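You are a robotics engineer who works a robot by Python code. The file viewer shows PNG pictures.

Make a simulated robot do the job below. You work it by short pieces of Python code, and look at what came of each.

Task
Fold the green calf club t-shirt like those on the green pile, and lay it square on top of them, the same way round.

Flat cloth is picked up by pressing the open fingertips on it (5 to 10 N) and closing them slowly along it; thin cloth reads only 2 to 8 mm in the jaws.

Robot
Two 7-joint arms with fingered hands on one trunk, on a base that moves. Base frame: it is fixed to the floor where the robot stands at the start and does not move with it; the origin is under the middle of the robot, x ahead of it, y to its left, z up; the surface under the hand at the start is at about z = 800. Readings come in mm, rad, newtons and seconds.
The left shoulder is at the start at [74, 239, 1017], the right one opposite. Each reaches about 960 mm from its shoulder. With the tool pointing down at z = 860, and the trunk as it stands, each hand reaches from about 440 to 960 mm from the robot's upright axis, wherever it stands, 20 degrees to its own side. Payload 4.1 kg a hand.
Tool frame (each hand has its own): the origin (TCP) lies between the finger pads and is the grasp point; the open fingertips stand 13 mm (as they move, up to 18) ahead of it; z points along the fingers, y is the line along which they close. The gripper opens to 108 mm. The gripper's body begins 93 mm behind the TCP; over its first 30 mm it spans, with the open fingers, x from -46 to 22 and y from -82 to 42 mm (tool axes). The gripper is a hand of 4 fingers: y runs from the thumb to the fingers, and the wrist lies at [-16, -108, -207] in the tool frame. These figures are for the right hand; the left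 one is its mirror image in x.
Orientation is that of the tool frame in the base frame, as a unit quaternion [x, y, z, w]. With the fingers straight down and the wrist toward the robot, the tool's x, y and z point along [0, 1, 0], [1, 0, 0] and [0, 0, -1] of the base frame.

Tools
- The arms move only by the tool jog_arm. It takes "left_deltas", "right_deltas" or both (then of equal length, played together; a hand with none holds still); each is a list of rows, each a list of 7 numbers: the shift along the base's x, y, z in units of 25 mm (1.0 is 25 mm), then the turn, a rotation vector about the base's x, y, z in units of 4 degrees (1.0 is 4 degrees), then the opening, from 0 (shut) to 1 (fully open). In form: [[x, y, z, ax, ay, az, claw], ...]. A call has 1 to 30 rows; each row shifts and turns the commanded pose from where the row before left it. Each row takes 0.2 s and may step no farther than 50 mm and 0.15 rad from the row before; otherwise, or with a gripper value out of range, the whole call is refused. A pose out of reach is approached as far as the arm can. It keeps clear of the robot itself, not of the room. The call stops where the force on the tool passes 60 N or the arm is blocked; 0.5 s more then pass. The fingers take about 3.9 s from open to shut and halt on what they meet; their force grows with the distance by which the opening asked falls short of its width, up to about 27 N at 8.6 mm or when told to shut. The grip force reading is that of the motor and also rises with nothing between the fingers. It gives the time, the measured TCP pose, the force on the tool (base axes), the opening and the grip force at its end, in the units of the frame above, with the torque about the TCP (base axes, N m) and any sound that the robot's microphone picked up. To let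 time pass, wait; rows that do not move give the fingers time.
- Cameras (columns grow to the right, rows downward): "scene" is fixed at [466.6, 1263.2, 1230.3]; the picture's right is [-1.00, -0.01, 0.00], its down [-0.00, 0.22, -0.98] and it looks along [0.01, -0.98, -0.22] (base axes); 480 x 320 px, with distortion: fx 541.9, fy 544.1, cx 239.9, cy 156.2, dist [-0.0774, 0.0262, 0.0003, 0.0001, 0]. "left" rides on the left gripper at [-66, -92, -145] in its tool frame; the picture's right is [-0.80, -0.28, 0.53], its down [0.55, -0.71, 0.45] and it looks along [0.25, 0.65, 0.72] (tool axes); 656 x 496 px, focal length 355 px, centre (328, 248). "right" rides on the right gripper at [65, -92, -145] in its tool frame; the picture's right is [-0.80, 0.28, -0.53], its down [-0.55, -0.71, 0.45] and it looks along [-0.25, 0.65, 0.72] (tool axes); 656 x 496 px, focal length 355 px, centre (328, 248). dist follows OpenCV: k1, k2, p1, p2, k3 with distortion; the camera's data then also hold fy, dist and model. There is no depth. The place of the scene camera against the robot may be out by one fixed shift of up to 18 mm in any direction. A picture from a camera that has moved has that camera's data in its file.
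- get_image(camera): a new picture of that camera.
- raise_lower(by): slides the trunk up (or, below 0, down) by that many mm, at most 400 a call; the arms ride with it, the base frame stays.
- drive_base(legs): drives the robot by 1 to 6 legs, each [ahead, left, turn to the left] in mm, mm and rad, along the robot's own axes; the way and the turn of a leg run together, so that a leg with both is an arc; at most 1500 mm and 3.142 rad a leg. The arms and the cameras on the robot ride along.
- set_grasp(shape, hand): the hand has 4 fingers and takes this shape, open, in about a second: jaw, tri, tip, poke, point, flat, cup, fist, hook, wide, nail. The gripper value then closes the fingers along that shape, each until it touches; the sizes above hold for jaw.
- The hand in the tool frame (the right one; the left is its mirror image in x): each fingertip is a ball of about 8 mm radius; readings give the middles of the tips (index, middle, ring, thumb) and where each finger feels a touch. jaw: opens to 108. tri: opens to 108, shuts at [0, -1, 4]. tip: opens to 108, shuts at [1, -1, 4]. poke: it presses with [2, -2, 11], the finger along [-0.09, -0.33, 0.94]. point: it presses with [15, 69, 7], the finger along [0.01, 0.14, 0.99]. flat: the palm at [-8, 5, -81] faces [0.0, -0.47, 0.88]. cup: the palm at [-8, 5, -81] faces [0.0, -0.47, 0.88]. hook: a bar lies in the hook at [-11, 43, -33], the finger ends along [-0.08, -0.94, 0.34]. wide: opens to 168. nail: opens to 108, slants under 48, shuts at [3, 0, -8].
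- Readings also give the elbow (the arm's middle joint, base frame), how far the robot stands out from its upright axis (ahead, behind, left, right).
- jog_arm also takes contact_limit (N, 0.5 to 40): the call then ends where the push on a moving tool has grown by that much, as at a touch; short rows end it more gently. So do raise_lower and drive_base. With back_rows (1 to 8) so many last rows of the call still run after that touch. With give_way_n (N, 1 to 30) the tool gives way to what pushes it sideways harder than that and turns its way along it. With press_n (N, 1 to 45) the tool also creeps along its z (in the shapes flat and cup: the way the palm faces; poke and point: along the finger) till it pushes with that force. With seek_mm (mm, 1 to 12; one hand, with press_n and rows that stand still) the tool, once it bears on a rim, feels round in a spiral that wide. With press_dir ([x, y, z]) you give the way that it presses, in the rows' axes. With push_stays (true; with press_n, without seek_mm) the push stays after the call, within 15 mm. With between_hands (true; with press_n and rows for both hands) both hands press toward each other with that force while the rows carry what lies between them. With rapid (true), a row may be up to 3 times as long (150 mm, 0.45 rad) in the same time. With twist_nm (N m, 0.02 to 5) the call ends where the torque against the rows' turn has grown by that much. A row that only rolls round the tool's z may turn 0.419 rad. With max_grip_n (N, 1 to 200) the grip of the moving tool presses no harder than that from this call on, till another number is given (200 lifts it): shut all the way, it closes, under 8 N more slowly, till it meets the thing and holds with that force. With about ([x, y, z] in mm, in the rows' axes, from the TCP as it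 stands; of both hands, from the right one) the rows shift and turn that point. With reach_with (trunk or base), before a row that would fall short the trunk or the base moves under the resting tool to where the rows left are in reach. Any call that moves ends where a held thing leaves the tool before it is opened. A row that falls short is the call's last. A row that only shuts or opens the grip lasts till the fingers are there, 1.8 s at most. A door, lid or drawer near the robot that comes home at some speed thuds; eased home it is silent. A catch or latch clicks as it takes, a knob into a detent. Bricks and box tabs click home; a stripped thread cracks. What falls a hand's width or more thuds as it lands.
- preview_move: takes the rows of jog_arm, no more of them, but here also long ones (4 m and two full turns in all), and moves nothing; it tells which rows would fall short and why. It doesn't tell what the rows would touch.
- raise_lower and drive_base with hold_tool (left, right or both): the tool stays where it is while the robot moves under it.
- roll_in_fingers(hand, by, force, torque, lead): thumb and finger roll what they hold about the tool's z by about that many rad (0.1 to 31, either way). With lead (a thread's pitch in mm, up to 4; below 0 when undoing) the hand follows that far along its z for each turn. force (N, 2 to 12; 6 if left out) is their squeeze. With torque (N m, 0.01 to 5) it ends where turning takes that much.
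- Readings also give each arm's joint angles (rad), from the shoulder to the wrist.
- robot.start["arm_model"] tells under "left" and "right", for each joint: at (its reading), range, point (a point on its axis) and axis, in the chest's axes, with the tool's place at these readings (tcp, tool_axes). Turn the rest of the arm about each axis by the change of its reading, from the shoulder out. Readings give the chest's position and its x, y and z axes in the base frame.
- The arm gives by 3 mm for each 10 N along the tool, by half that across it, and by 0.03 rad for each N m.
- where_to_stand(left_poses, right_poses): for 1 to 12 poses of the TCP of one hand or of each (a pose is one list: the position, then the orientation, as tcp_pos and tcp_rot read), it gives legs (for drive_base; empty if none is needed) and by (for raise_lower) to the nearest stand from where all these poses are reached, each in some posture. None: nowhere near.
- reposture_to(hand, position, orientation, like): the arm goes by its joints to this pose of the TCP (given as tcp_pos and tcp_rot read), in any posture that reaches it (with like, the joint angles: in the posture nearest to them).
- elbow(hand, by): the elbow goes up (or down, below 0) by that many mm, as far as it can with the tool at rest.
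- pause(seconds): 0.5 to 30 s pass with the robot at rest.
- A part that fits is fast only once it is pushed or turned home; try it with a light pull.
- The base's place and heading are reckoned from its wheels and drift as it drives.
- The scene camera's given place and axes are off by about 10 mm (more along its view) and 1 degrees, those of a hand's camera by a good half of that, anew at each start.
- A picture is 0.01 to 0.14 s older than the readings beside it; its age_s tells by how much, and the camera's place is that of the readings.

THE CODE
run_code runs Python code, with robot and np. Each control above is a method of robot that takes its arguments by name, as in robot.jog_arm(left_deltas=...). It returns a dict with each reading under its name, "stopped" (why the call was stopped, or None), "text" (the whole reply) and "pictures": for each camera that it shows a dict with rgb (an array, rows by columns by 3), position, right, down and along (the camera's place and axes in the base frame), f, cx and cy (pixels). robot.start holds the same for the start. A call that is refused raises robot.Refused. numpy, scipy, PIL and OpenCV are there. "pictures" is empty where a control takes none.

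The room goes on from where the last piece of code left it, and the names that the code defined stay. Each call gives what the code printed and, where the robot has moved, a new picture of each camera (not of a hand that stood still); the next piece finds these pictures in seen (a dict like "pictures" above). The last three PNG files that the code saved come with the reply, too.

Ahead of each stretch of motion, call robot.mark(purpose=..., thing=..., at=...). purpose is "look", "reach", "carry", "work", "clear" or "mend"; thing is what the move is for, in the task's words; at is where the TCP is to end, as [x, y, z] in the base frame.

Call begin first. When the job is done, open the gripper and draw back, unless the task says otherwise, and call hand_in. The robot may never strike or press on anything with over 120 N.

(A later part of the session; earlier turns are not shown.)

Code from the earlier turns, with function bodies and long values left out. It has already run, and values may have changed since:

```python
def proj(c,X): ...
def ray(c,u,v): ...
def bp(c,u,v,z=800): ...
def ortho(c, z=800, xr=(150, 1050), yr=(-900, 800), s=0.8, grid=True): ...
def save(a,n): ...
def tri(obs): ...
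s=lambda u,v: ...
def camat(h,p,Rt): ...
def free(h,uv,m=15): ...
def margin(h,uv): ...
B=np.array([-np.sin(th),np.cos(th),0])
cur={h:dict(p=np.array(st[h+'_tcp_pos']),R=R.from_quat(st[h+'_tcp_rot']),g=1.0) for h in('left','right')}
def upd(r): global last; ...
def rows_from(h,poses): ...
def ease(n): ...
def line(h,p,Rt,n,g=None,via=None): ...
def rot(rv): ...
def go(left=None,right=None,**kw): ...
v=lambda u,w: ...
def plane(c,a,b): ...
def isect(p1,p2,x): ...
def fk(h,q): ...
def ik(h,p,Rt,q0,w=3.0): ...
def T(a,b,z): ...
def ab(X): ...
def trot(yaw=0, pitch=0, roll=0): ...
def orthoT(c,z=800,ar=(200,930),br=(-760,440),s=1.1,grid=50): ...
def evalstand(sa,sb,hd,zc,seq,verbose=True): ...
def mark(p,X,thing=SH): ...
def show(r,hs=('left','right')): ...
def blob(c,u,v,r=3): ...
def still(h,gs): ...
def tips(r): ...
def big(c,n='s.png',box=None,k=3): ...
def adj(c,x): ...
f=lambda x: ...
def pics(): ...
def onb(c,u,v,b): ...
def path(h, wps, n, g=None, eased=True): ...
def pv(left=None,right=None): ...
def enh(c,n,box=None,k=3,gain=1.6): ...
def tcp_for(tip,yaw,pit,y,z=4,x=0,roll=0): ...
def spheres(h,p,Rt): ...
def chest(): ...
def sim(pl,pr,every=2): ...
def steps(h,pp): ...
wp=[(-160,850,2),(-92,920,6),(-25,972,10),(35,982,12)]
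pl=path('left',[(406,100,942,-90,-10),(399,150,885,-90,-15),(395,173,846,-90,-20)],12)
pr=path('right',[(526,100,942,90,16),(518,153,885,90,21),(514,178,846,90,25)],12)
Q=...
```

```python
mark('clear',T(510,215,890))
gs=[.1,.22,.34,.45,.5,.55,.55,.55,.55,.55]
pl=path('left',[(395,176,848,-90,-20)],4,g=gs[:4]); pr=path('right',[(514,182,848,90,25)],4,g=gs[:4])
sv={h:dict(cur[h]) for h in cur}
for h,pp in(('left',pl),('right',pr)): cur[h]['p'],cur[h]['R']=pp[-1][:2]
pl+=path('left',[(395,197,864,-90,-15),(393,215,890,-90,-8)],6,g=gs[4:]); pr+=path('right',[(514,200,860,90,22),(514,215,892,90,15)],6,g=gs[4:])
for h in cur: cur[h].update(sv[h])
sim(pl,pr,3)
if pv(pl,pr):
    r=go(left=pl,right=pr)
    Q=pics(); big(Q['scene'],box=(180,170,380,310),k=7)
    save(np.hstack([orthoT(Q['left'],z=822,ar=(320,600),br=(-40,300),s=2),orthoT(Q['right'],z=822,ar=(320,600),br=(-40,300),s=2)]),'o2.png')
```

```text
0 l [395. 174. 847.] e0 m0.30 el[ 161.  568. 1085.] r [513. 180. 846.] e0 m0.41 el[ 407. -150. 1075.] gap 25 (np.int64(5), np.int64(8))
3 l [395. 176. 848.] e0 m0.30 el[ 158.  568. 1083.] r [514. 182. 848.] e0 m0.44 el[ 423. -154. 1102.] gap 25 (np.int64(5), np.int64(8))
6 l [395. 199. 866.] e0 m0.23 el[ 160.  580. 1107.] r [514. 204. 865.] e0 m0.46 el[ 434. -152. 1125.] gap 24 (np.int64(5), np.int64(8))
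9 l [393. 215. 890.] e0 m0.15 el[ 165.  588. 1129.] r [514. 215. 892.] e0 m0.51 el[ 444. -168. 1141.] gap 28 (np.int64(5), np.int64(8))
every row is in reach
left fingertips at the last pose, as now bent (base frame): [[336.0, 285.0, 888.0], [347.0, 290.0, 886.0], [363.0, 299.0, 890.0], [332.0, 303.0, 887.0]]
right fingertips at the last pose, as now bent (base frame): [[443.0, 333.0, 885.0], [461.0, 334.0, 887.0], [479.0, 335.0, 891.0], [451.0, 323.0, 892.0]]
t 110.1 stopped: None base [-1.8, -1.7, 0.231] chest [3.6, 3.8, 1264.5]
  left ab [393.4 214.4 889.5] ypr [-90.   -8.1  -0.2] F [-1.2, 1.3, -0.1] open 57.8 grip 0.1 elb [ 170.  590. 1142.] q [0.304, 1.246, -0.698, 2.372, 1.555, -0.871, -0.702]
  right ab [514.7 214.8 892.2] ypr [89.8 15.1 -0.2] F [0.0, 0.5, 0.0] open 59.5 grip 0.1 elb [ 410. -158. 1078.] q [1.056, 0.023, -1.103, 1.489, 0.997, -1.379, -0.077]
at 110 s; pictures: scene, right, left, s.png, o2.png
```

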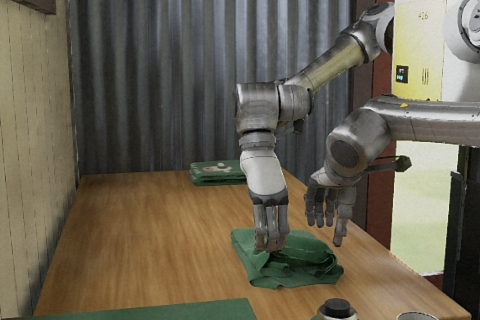

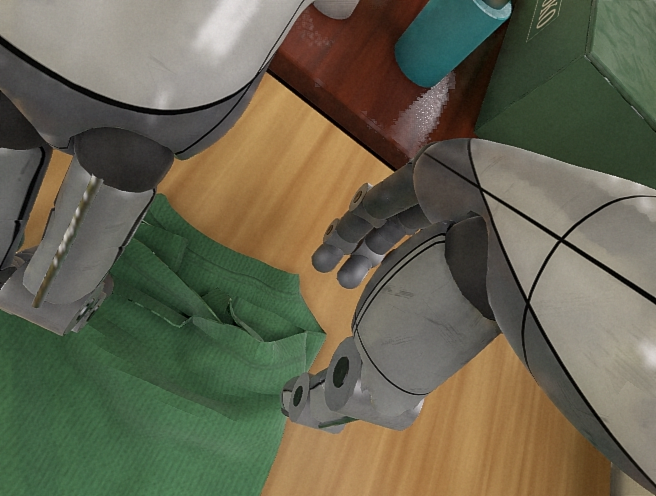

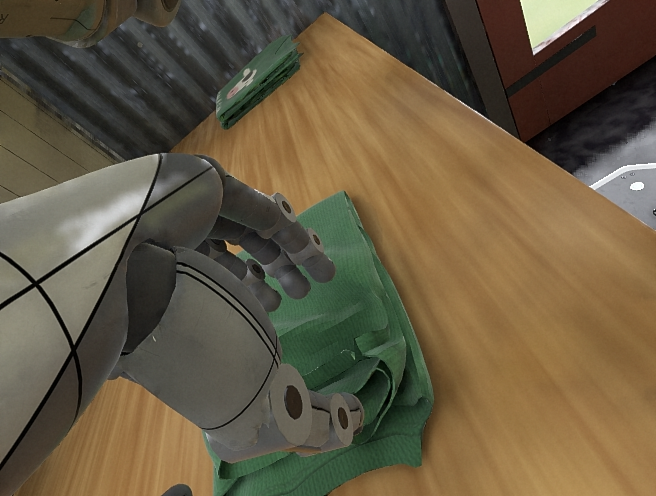

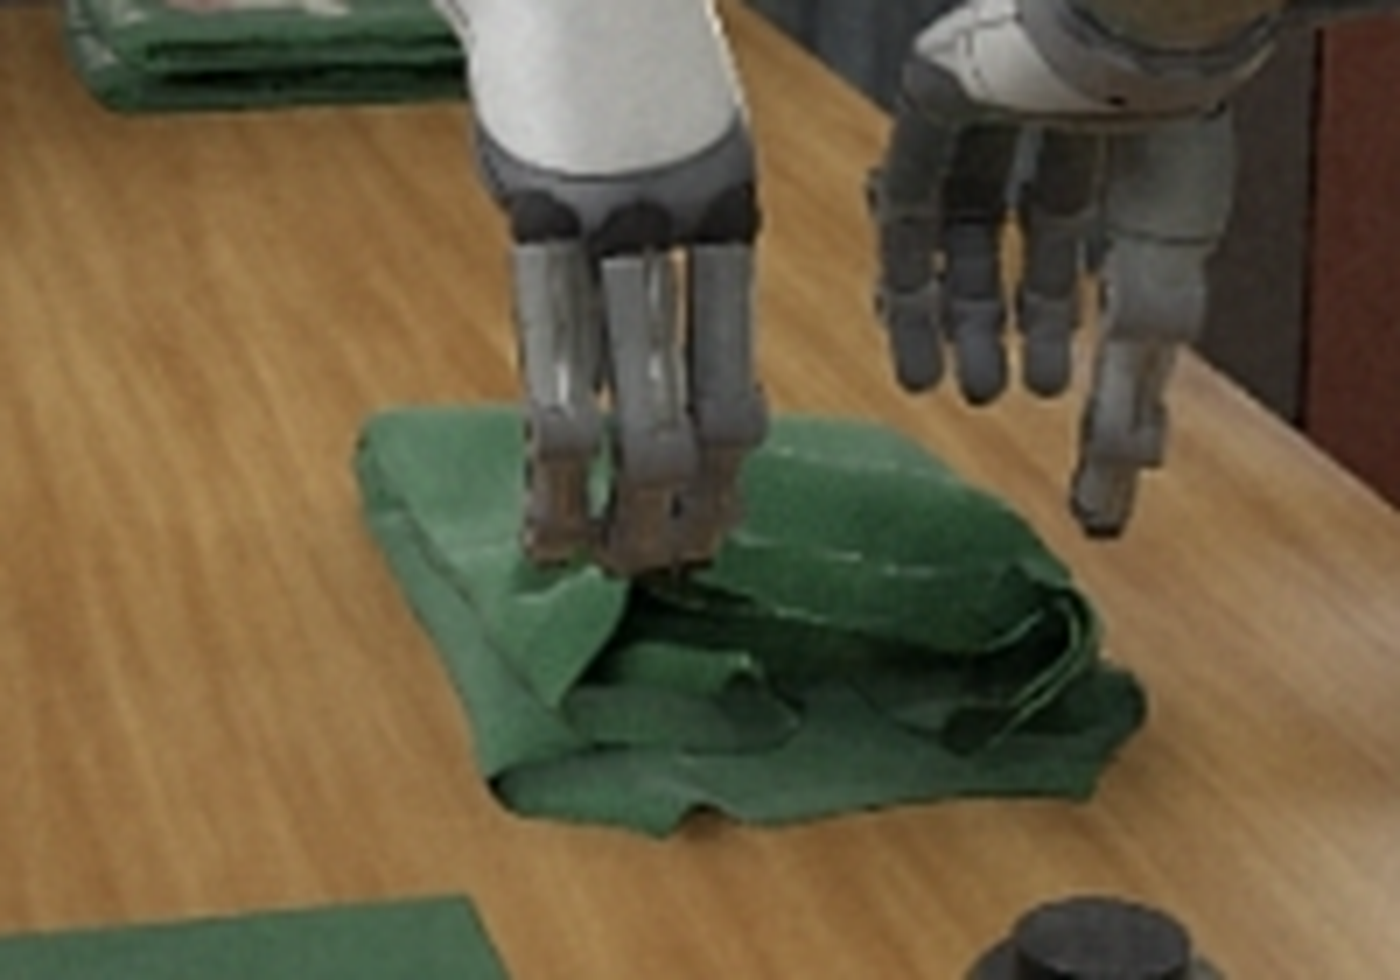

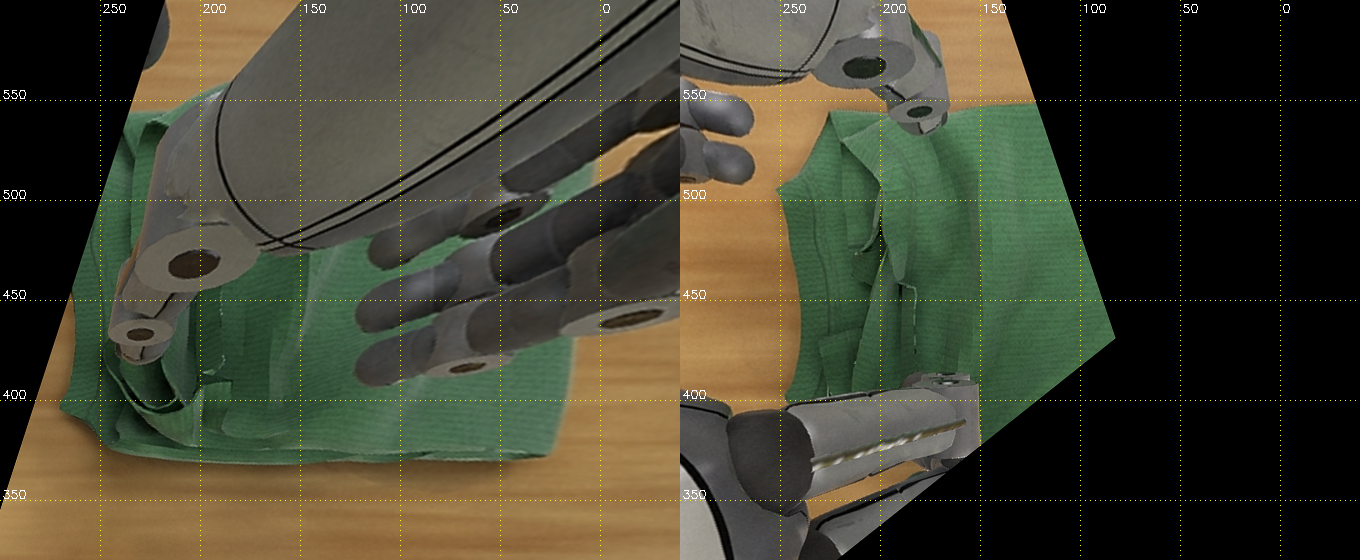

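```python
SC=Q['scene']; g7=lambda u,v_:(180+u/7-.43,170+v_/7-.43)
for n,uv,b in [('fold top far',(385,410),25),('fold top near',(890,425),35),('near corner loop',(1050,588),200),('hem mid',(850,625),205),('ridge',(880,570),175),('far hem corner',(555,705),222),('far ridge',(560,590),170),('ridge2',(830,465),130)]:
    print(n,onb(SC,*g7(*uv),b).round())
print(ab(tri([(Q['right'],307,335),(SC,*g7(555,705))])[0]).round())
enh(Q['left'],'l.png',box=(190,170,470,496),k=4,gain=1.3); enh(Q['right'],'r.png',box=(0,170,360,496),k=4,gain=1.4)
```

```text
fold top far [534.  25. 839.]
fold top near [374.  35. 827.]
near corner loop [383. 200. 837.]
hem mid [442. 205. 833.]
ridge [424. 175. 836.]
far hem corner [528. 222. 824.]
far ridge [514. 170. 835.]
ridge2 [425. 130. 851.]
[529. 218. 824.]
at 110 s; pictures: l.png, r.png
```

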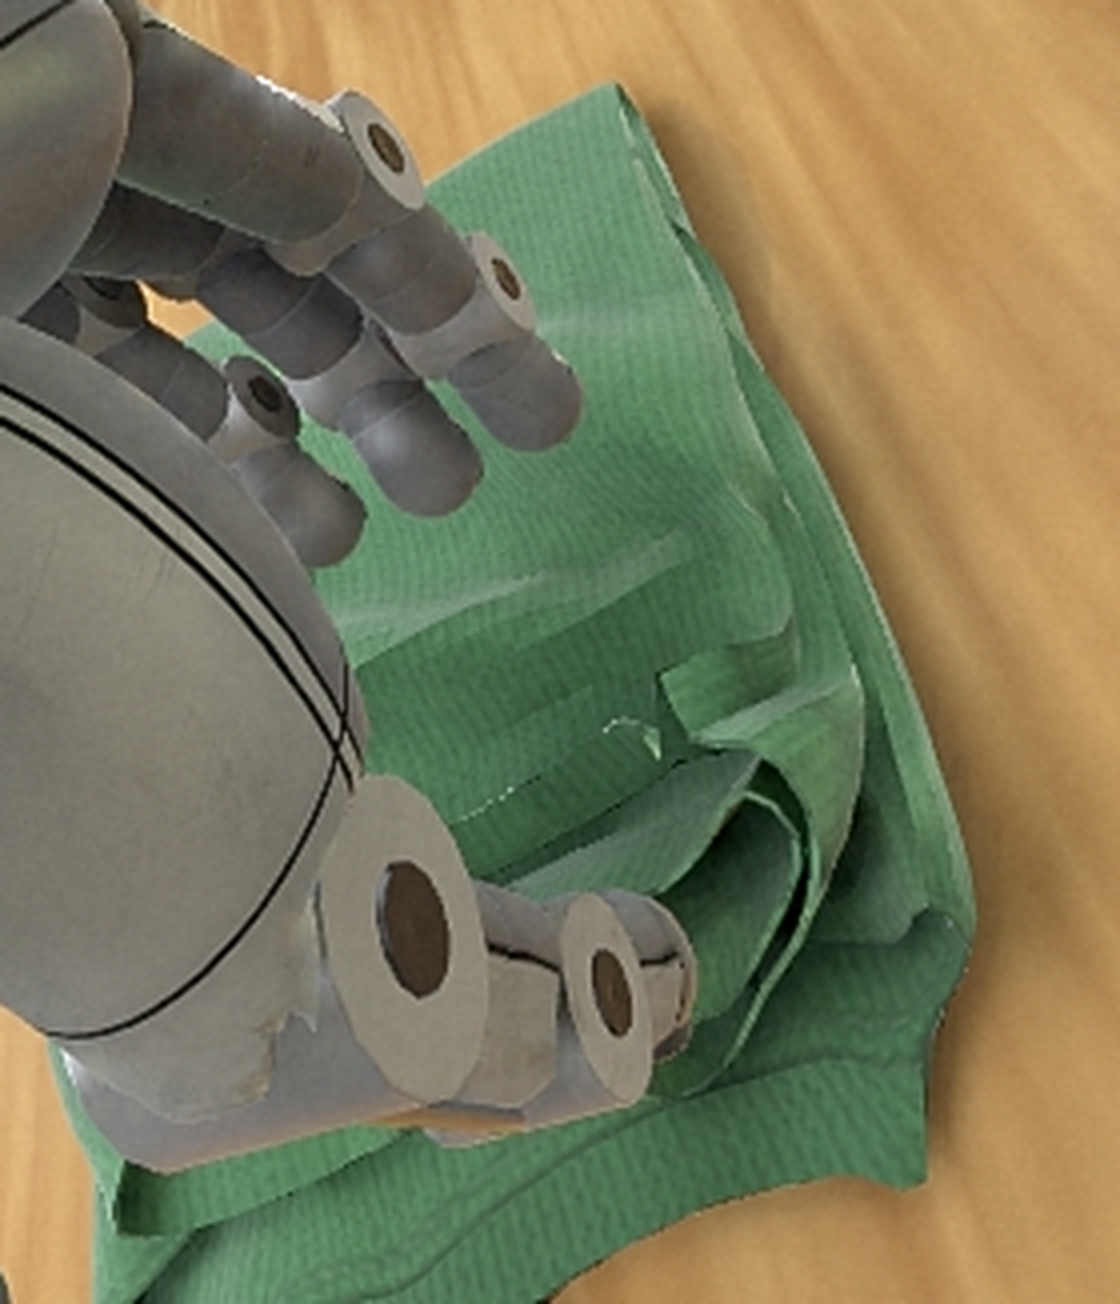

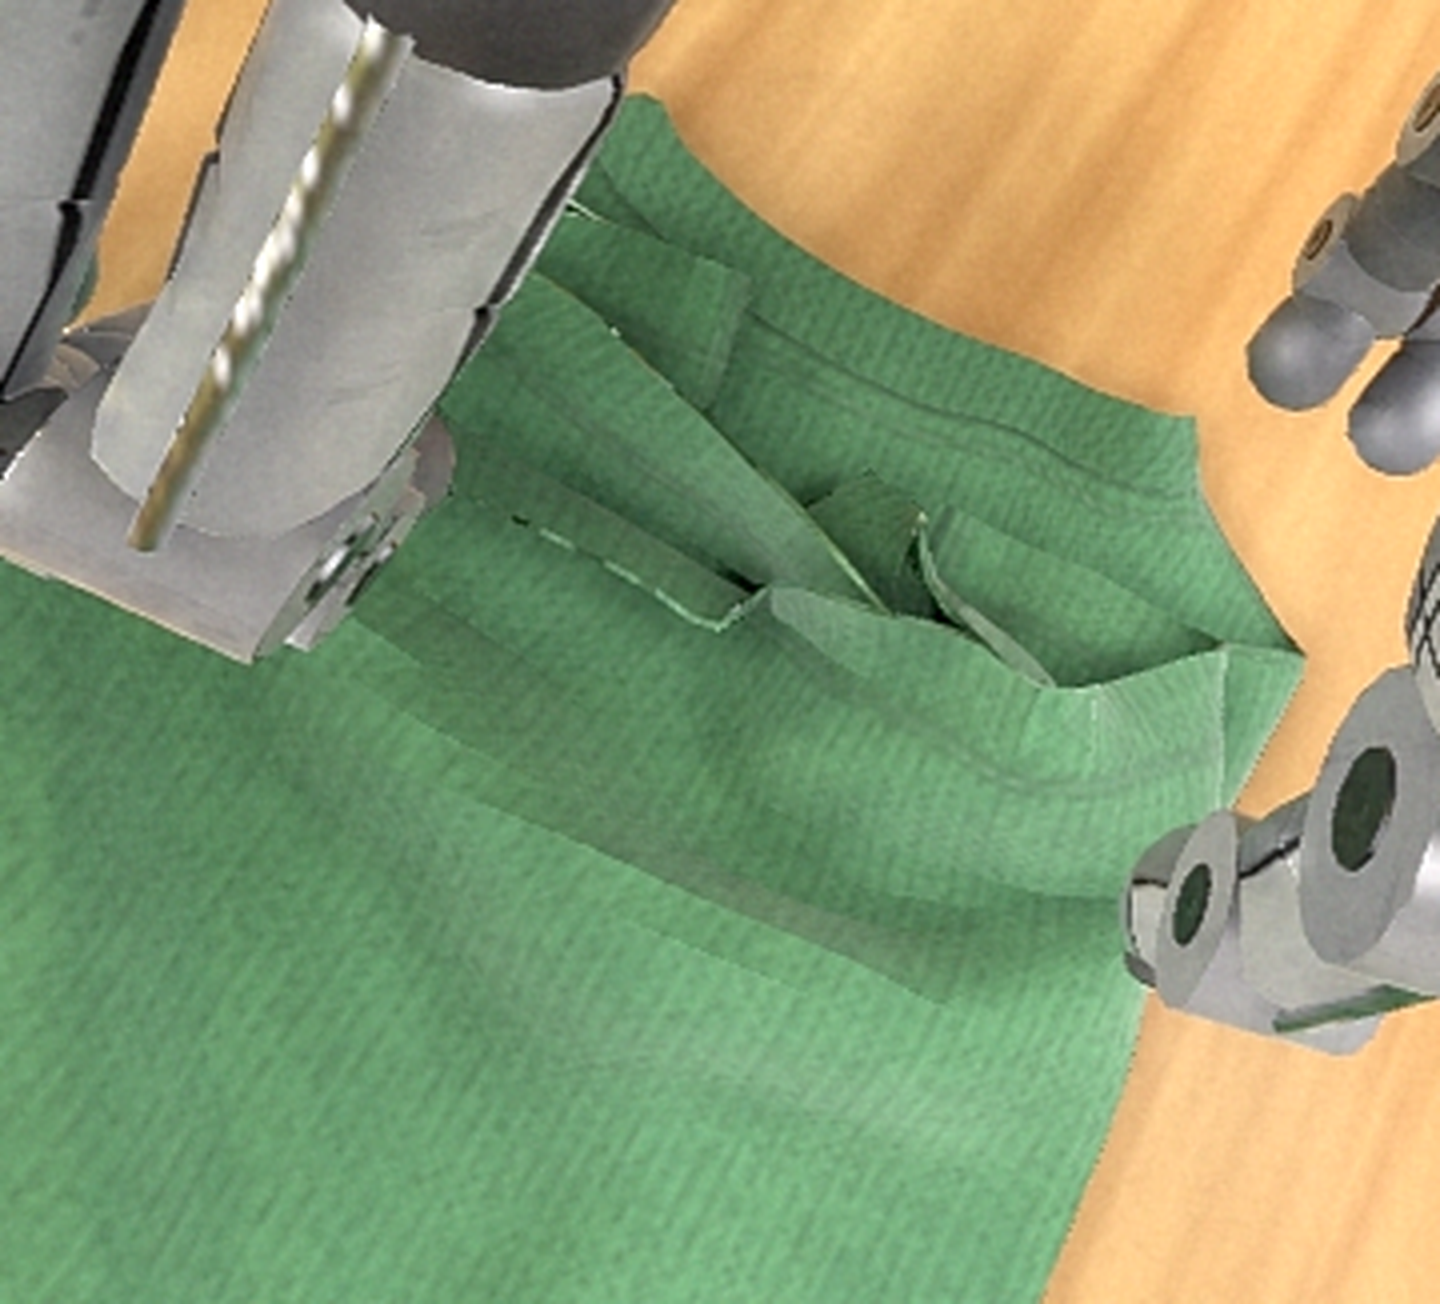

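```python
def chain(h,segs):
    sv=dict(cur[h]); out=[]
    for wps,n,g,*e in segs:
        pp=path(h,wps,n,g=g,eased=e[0] if e else True); out+=pp; cur[h]['p'],cur[h]['R'],cur[h]['g']=pp[-1]
    cur[h].update(sv); return out
tl=lambda b,zb:tcp_for((400,b,zb+8),-90,-4,-15,3)
tr=lambda b,zb:tcp_for((512,b,zb+8),90,12,37,4)
pl=chain('left',[([tl(150,866),tl(108,845)],8,list(np.linspace(.5,.14,8))),([tl(118,830),tl(145,823),tl(185,819.5),tl(232,816.5)],12,.14)])
pr=chain('right',[([tr(170,866),tr(120,845)],8,.55),([tr(130,831),tr(157,824),tr(197,819.5),tr(236,816.5)],12,.55)])
sim(pl,pr,3); print(steps('left',pl),steps('right',pr))
if pv(pl,pr):
    mark('work',pl[-1][0])
    r=go(left=pl,right=pr); tips(r)
    Q=pics(); big(Q['scene'],box=(180,170,380,310),k=7)
    save(np.hstack([orthoT(Q['left'],z=820,ar=(320,600),br=(-40,300),s=2),orthoT(Q['right'],z=820,ar=(320,600),br=(-40,300),s=2)]),'o2.png')
```

```text
0 l [395. 204. 889.] e0 m0.14 el[ 179.  585. 1130.] r [514. 203. 892.] e0 m0.47 el[ 417. -172. 1084.] gap 28 (np.int64(5), np.int64(8))
3 l [400. 152. 882.] e0 m0.13 el[ 211.  552. 1085.] r [512. 148. 888.] e0 m0.65 el[ 426. -241. 1089.] gap 30 (np.int64(5), np.int64(8))
6 l [400. 103. 863.] e0 m0.16 el[ 232.  515. 1045.] r [512.  95. 870.] e0 m0.71 el[ 422. -294. 1092.] gap 33 (np.int64(5), np.int64(8))
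9 l [400. 102. 843.] e0 m0.20 el[ 228.  511. 1038.] r [512.  93. 852.] e0 m0.73 el[ 422. -296. 1091.] gap 35 (np.int64(5), np.int64(8))
12 l [400. 137. 834.] e0 m0.21 el[ 211.  534. 1057.] r [512. 126. 843.] e0 m0.72 el[ 427. -264. 1093.] gap 36 (np.int64(5), np.int64(8))
15 l [400. 178. 831.] e0 m0.23 el[ 194.  557. 1082.] r [512. 164. 839.] e0 m0.62 el[ 430. -226. 1097.] gap 37 (np.int64(5), np.int64(8))
18 l [400. 210. 829.] e0 m0.25 el[ 181.  572. 1102.] r [512. 194. 837.] e0 m0.55 el[ 431. -195. 1103.] gap 38 (np.int64(5), np.int64(8))
19 l [400. 217. 829.] e0 m0.25 el[ 178.  575. 1106.] r [512. 201. 836.] e0 m0.54 el[ 432. -189. 1105.] gap 38 (np.int64(5), np.int64(8))
(np.float64(19.2), np.float64(0.019)) (np.float64(20.4), np.float64(0.015))
every row is in reach
left fingertips at the last pose, as now bent (base frame): [[340.0, 264.0, 827.0], [358.0, 268.0, 827.0], [376.0, 272.0, 831.0], [336.0, 340.0, 823.0]]
right fingertips at the last pose, as now bent (base frame): [[437.0, 342.0, 825.0], [456.0, 347.0, 825.0], [473.0, 352.0, 829.0], [467.0, 274.0, 841.0]]
t 114.5 stopped: None base [-1.8, -1.7, 0.231] chest [3.6, 3.5, 1264.8]
  left ab [400.2 217.4 828.8] ypr [-90.   -4.    0.4] F [-1.0, 1.5, 0.0] open 13.9 grip 0.1 elb [ 177.  575. 1110.] q [0.307, 1.161, -0.822, 2.274, 1.391, -0.869, -0.707]
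  right ab [511.8 200.1 836.7] ypr [89.9 12.1 -0. ] F [-0.1, 1.1, 1.0] open 59.3 grip 0.0 elb [ 391. -179. 1044.] q [0.944, 0.052, -1.138, 1.478, 0.939, -1.271, -0.141]
   left_fingertips [[-9.6, 15.1, 4.5], [10.0, 16.0, 4.2], [27.8, 16.4, 0.0], [0.1, -16.8, 3.5]]
   right_fingertips [[8.7, 37.6, 3.6], [-10.5, 37.1, 3.9], [-28.2, 38.5, -0.2], [-3.7, -38.6, 3.2]]
at 114 s; pictures: scene, right, left, s.png, o2.png
```

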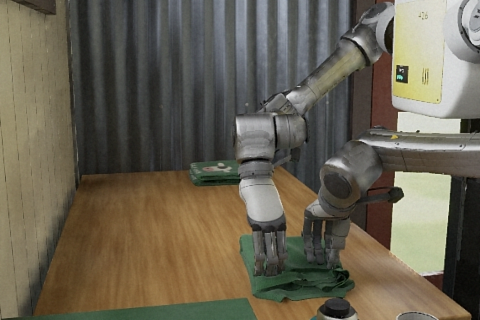

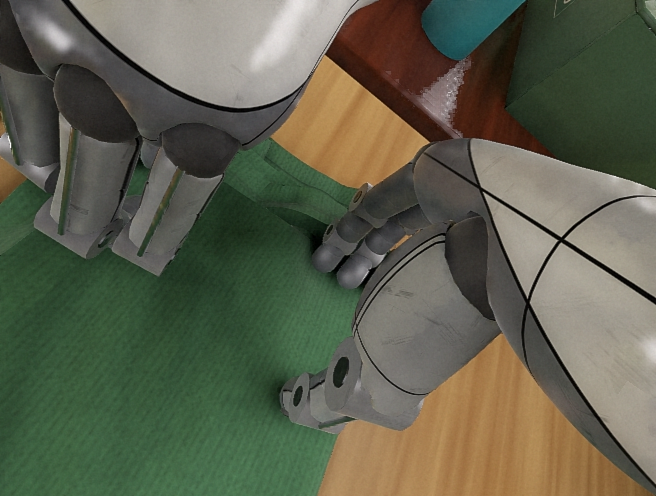

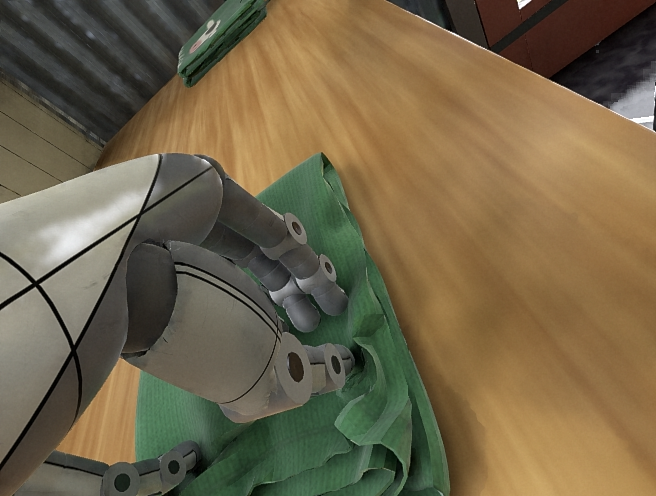

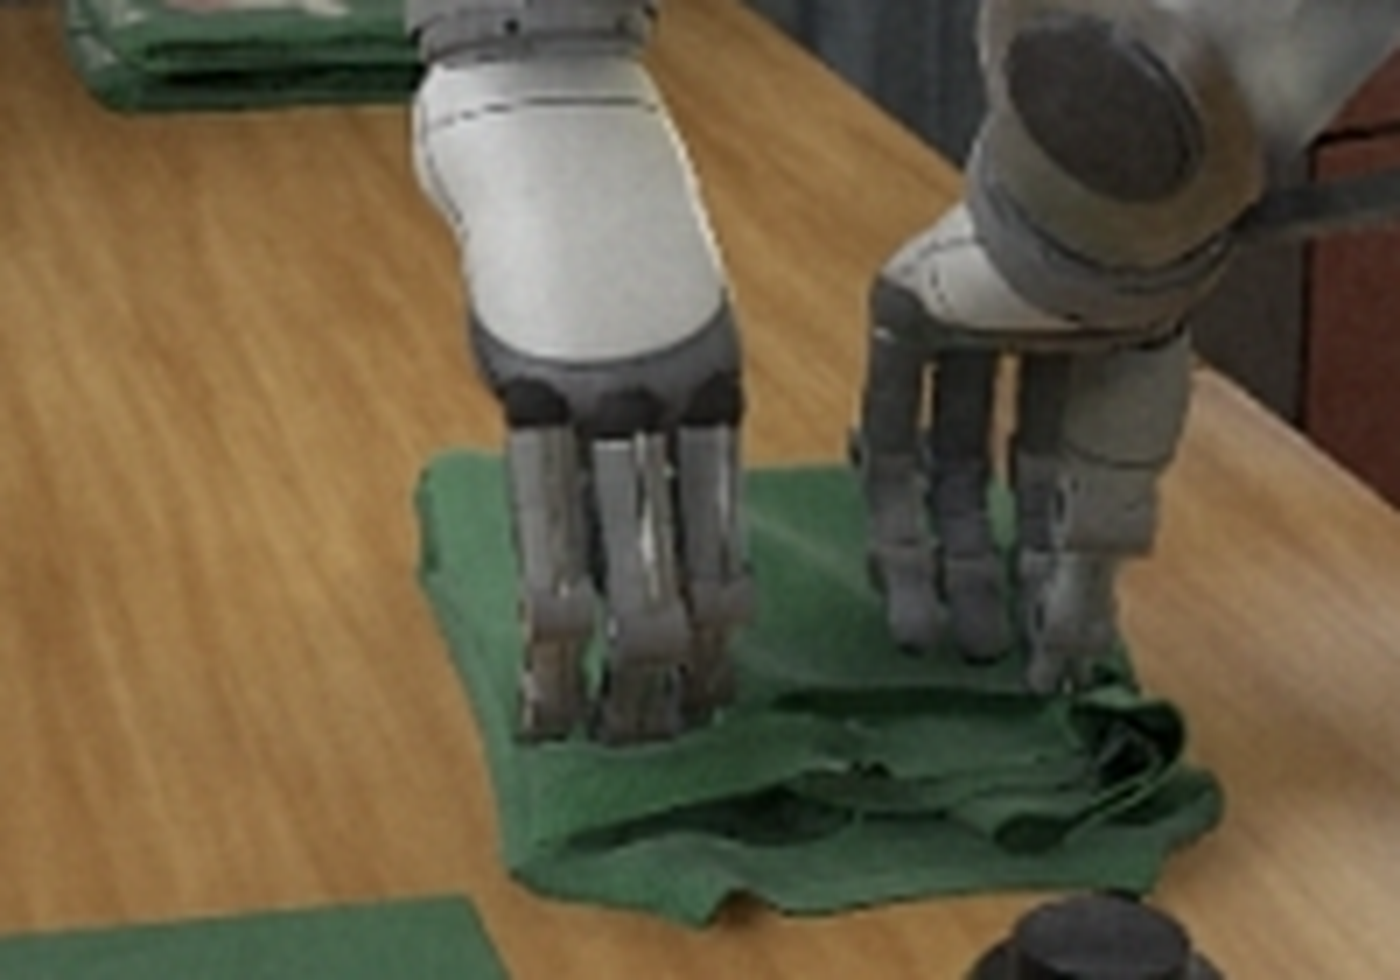

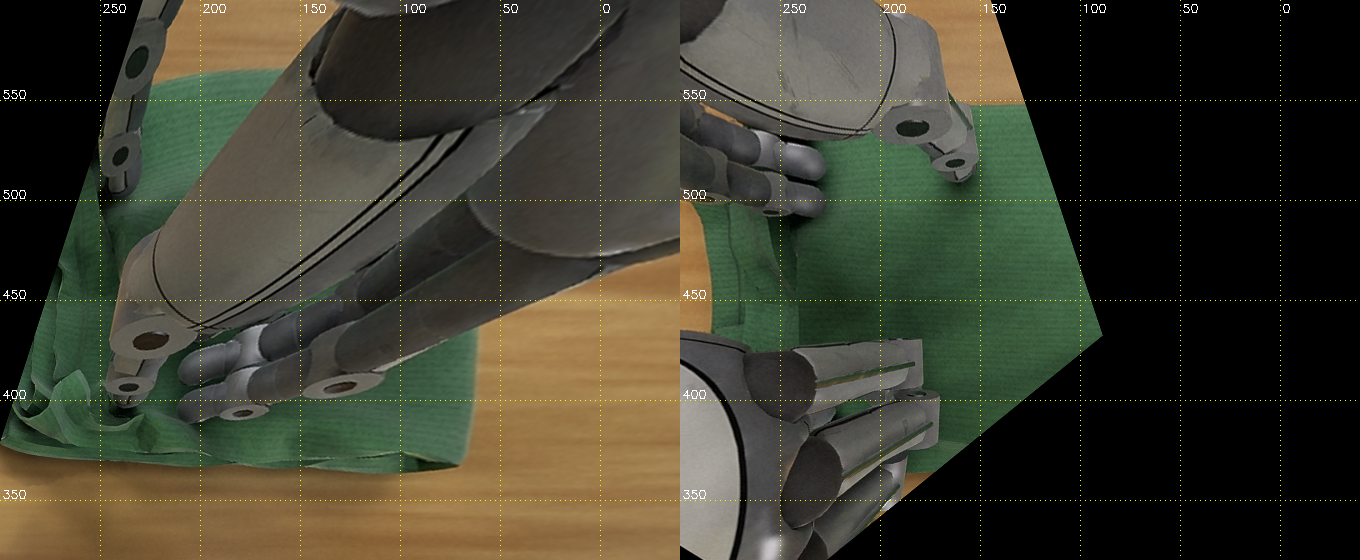

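```python
mark('mend',T(462,105,830))
pl=path('left',[(400,215,850,-90,-4),(410,250,890,-90,5)],9,g=.3)
pr=path('right',[(512,196,862,90,10),(495,130,885,90,5),(465,95,875,90,0)],9,g=.4)
sim(pl,pr,2)
if pv(pl,pr):
    r=go(left=pl,right=pr)
    Q=pics(); big(Q['scene'],box=(200,190,380,310),k=8)
    save(np.hstack([orthoT(Q['left'],z=820,ar=(320,600),br=(20,360),s=2),orthoT(Q['right'],z=820,ar=(320,600),br=(20,360),s=2)]),'o2.png')
    enh(Q['left'],'l.png',box=(100,170,500,496),k=3,gain=1.3)
```

```text
0 l [400. 216. 835.] e0 m0.24 el[ 180.  577. 1111.] r [512. 199. 849.] e0 m0.48 el[ 400. -184. 1054.] gap 42 (np.int64(6), np.int64(4))
2 l [400. 215. 853.] e0 m0.21 el[ 182.  580. 1119.] r [511. 186. 871.] e0 m0.56 el[ 411. -211. 1067.] gap 37 (np.int64(6), np.int64(4))
4 l [402. 222. 870.] e0 m0.18 el[ 185.  583. 1131.] r [500. 144. 884.] e0 m0.70 el[ 412. -267. 1068.] gap 20 (np.int64(5), np.int64(4))
6 l [406. 236. 883.] e0 m0.16 el[ 190.  587. 1144.] r [483. 112. 883.] e0 m0.59 el[ 399. -312. 1061.] gap 17 (np.int64(3), np.int64(2))
8 l [410. 250. 890.] e0 m0.15 el[ 194.  589. 1153.] r [465.  95. 875.] e0 m0.51 el[ 383. -341. 1051.] gap 27 (np.int64(3), np.int64(2))
every row is in reach
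left fingertips at the last pose, as now bent (base frame): [[337.0, 320.0, 885.0], [356.0, 323.0, 884.0], [374.0, 327.0, 888.0], [339.0, 352.0, 888.0]]
right fingertips at the last pose, as now bent (base frame): [[415.0, 231.0, 871.0], [433.0, 235.0, 871.0], [451.0, 240.0, 875.0], [444.0, 161.0, 872.0]]
t 116.8 stopped: None base [-1.8, -1.7, 0.231] chest [3.3, 2.5, 1264.8]
  left ab [409.2 250.1 889.7] ypr [-89.9   4.8  -0.3] F [-0.7, 0.3, 1.8] open 32.9 grip 0.1 elb [ 194.  590. 1160.] q [0.419, 1.271, -0.782, 2.372, 1.419, -1.016, -0.56]
  right ab [464.8  95.  875.2] ypr [90.1 -0.1 -0.2] F [0.5, 0.3, -0.9] open 42.8 grip 0.0 elb [ 349. -323. 1005.] q [0.717, 0.38, -1.028, 2.004, 0.935, -1.243, -0.129]
at 117 s; pictures: scene, right, left, s.png, o2.png, l.png
```

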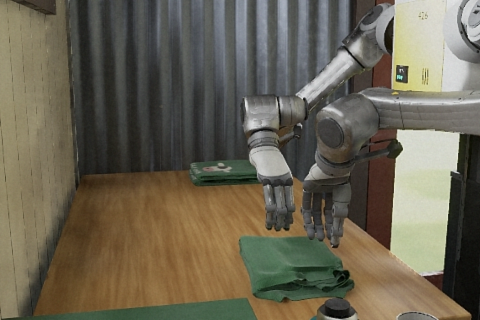

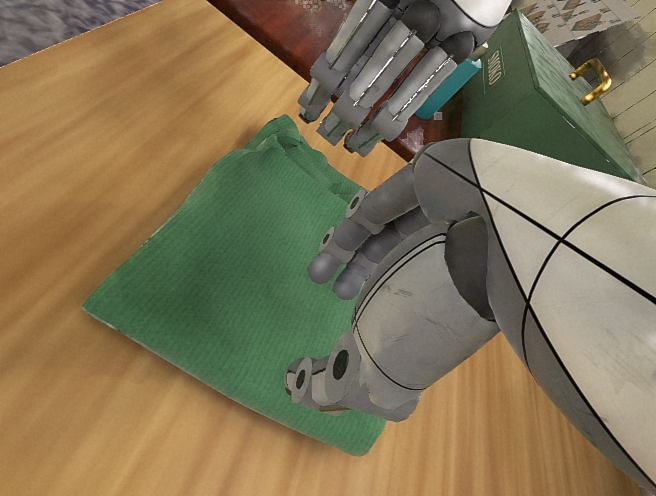

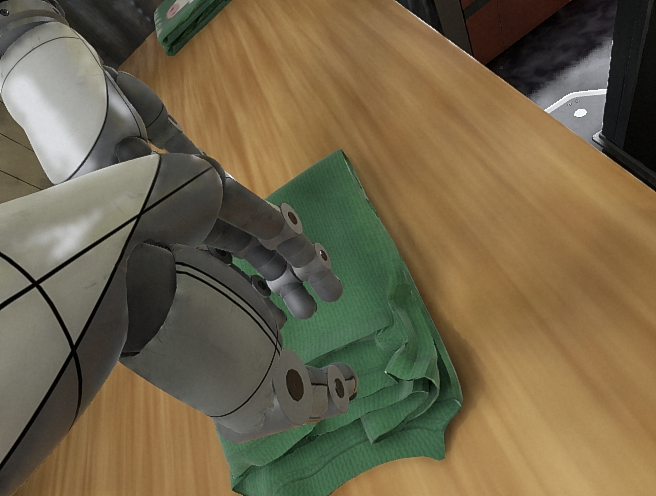

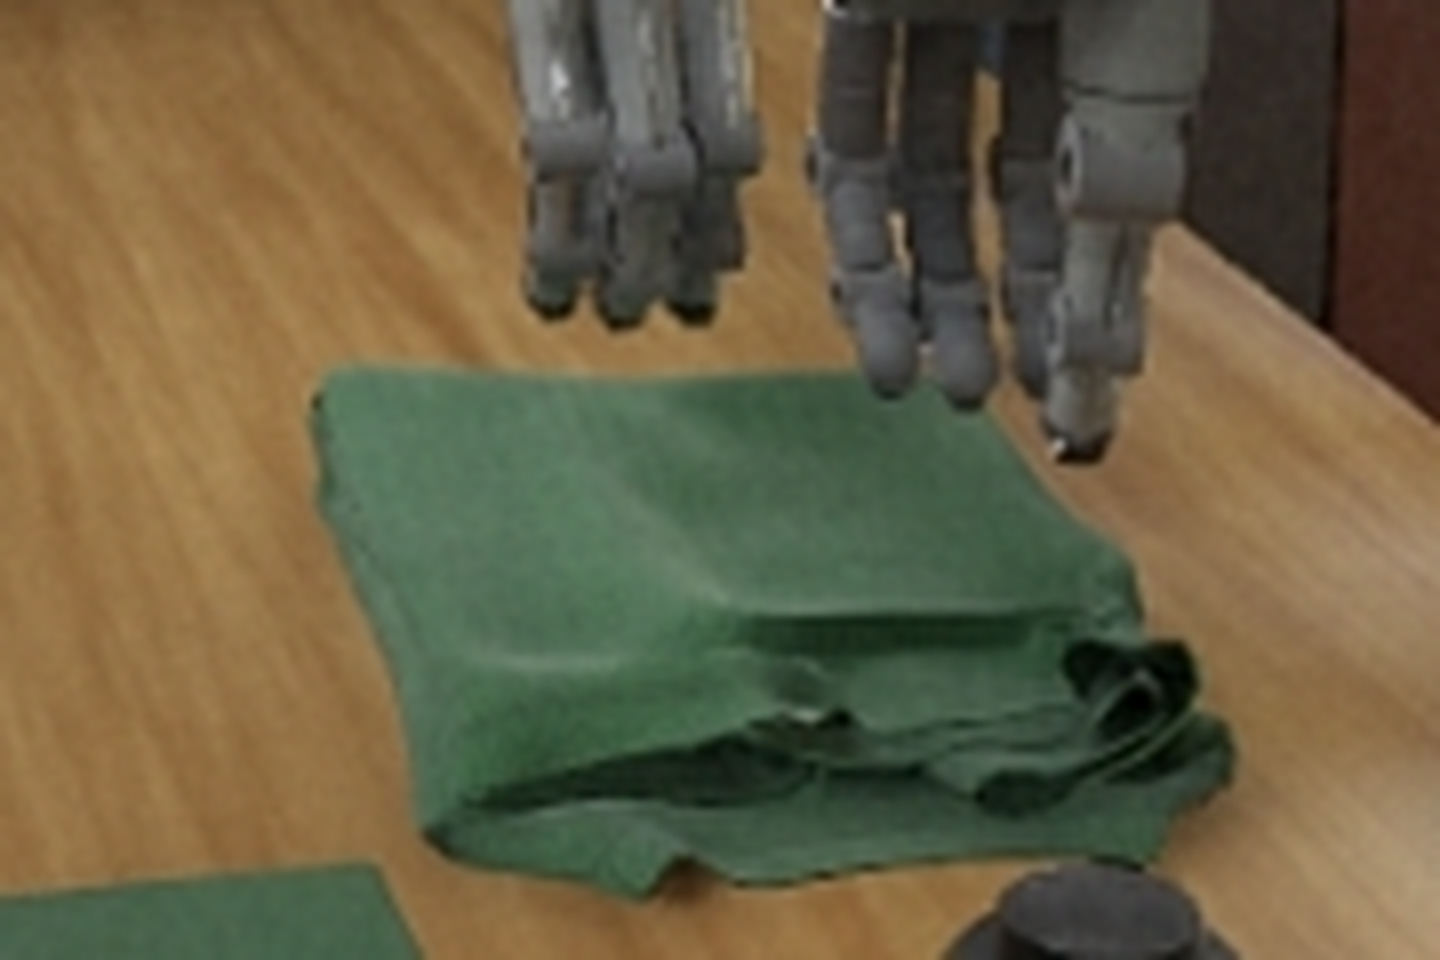

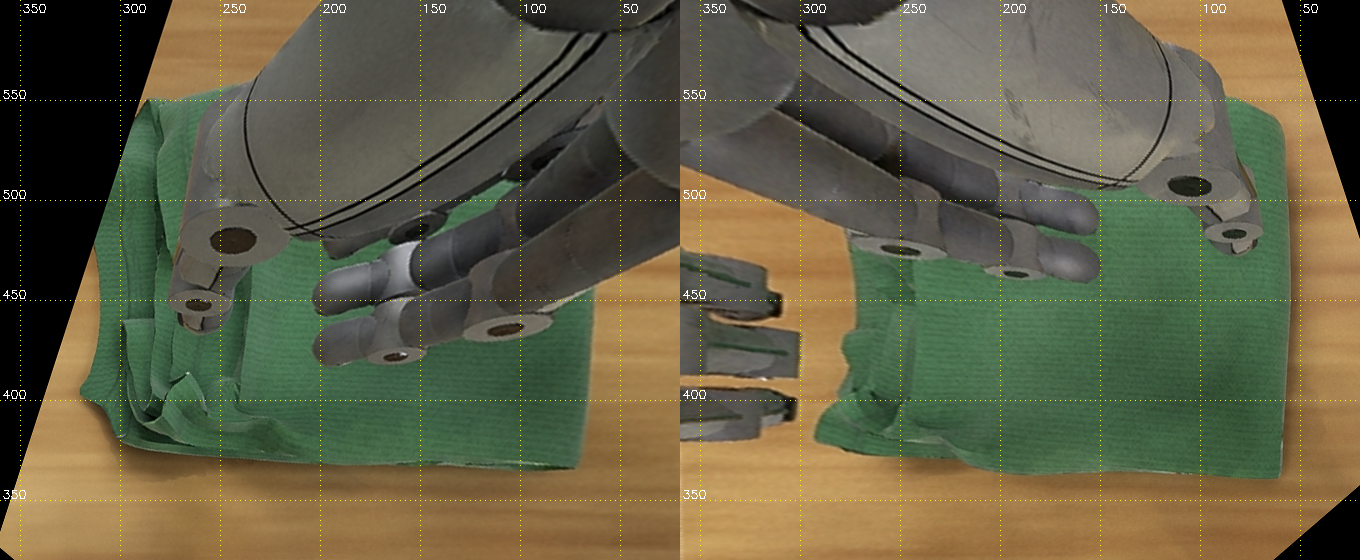

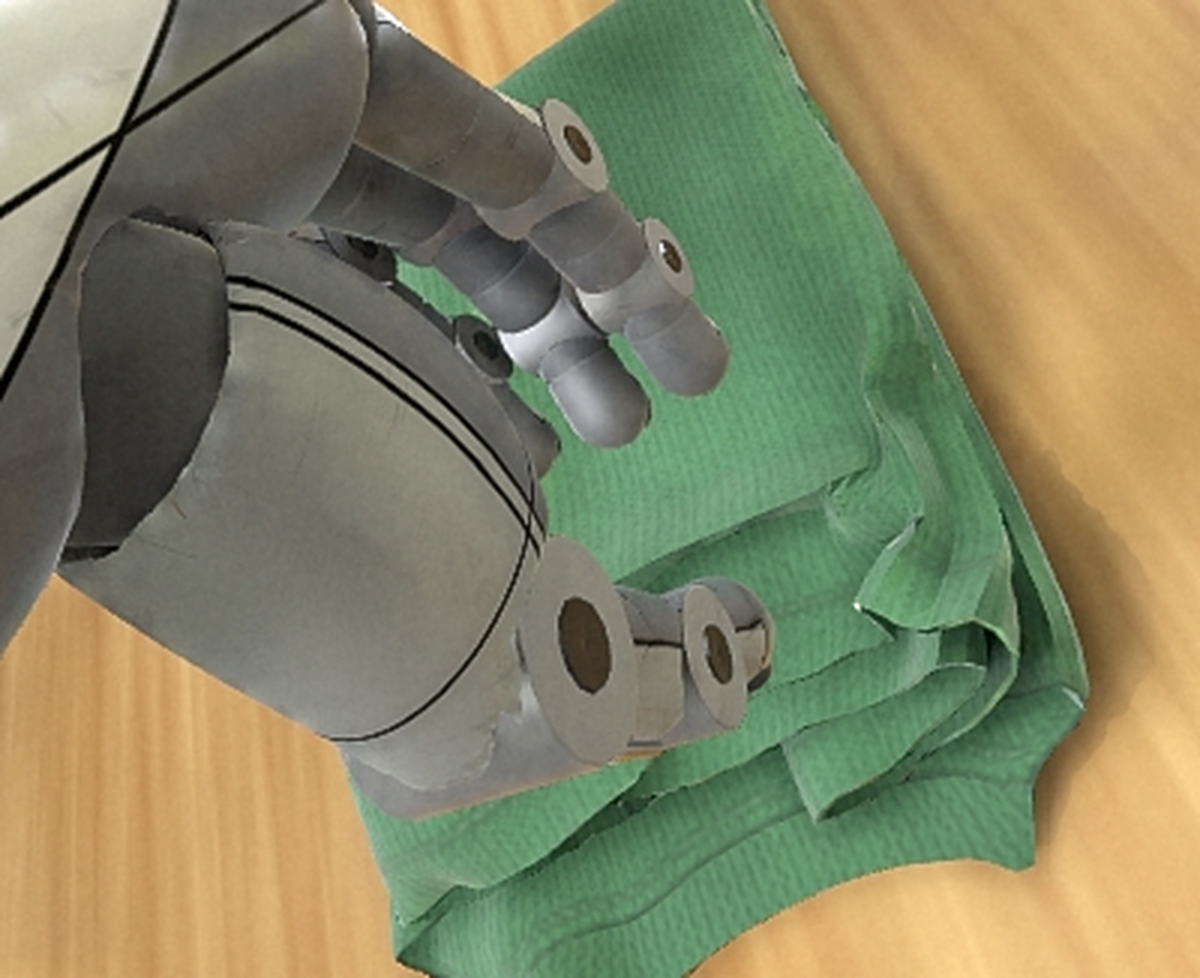

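```python
tl=lambda b,zb:tcp_for((400,b,zb+8),-90,12,24,4)
pl=path('left',[tl(254,850),tl(256,824)],6,g=.3); pr=path('right',[(464,106,850,90,0),(464,108,832,90,0)],6,g=.4)
sim(pl,pr,5)
mark('mend',T(*tl(280,815)[:3]))
r=go(left=pl,right=pr)
p0=cur['left']['p'].copy()
pl=[(p0+B*d,cur['left']['R'],.3) for d in [0,0,0,0,0,0,2,6,11,16,20,24]]
r=go(left=pl,right=still('right',[.4]*len(pl)),press_n=3.5,press_dir=[0,0,-1]); tips(r)
Q=pics(); big(Q['scene'],box=(200,190,380,310),k=8)
```

```text
0 l [406. 258. 887.] e0 m0.15 el[ 194.  590. 1161.] r [465.  98. 870.] e0 m0.53 el[ 353. -321. 1008.] gap 31 (np.int64(3), np.int64(2))
5 l [400. 279. 841.] e0 m0.19 el[ 187.  586. 1141.] r [464. 108. 832.] e0 m0.62 el[ 355. -318. 1009.] gap 40 (np.int64(3), np.int64(2))
t 118.5 stopped: None base [-1.8, -1.7, 0.231] chest [3.5, 2.7, 1264.8]
  left ab [400.3 278.7 840.5] ypr [-90.4  12.3  -0. ] F [-0.3, 1.7, -0.2] open 32.9 grip 0.0 elb [ 187.  586. 1142.] q [0.377, 1.237, -0.871, 2.33, 1.237, -1.059, -0.55]
  right ab [464.4 107.9 832. ] ypr [90.2  0.   0.6] F [0.4, 0.5, -1.3] open 42.8 grip 0.1 elb [ 339. -310.  991.] q [0.684, 0.34, -1.073, 1.901, 0.904, -1.175, -0.182]
t 121.4 stopped: None base [-1.8, -1.7, 0.231] chest [3.2, 2.5, 1264.8]
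  left ab [400.2 302.6 828.8] ypr [-90.4  12.1  -0. ] F [1.0, -2.6, 0.7] open 33.1 grip 0.1 elb [ 176.  592. 1151.] q [0.347, 1.272, -0.866, 2.288, 1.274, -1.014, -0.634]
  right ab [463.8 108.4 822.9] ypr [90.2 -0.2  0.6] F [1.0, -1.1, 2.7] open 42.9 grip 0.1 elb [ 335. -310.  988.] q [0.674, 0.337, -1.082, 1.883, 0.894, -1.155, -0.194]
   left_fingertips [[-9.6, 23.6, 4.1], [10.2, 24.6, 3.2], [28.7, 24.0, 0.5], [1.8, -25.3, 1.9]]
   right_fingertips [[9.3, 29.1, 5.7], [-9.9, 29.0, 4.6], [-27.9, 30.5, 1.7], [-2.4, -30.1, 2.9]]
at 121 s; pictures: scene, right, left, s.png
```

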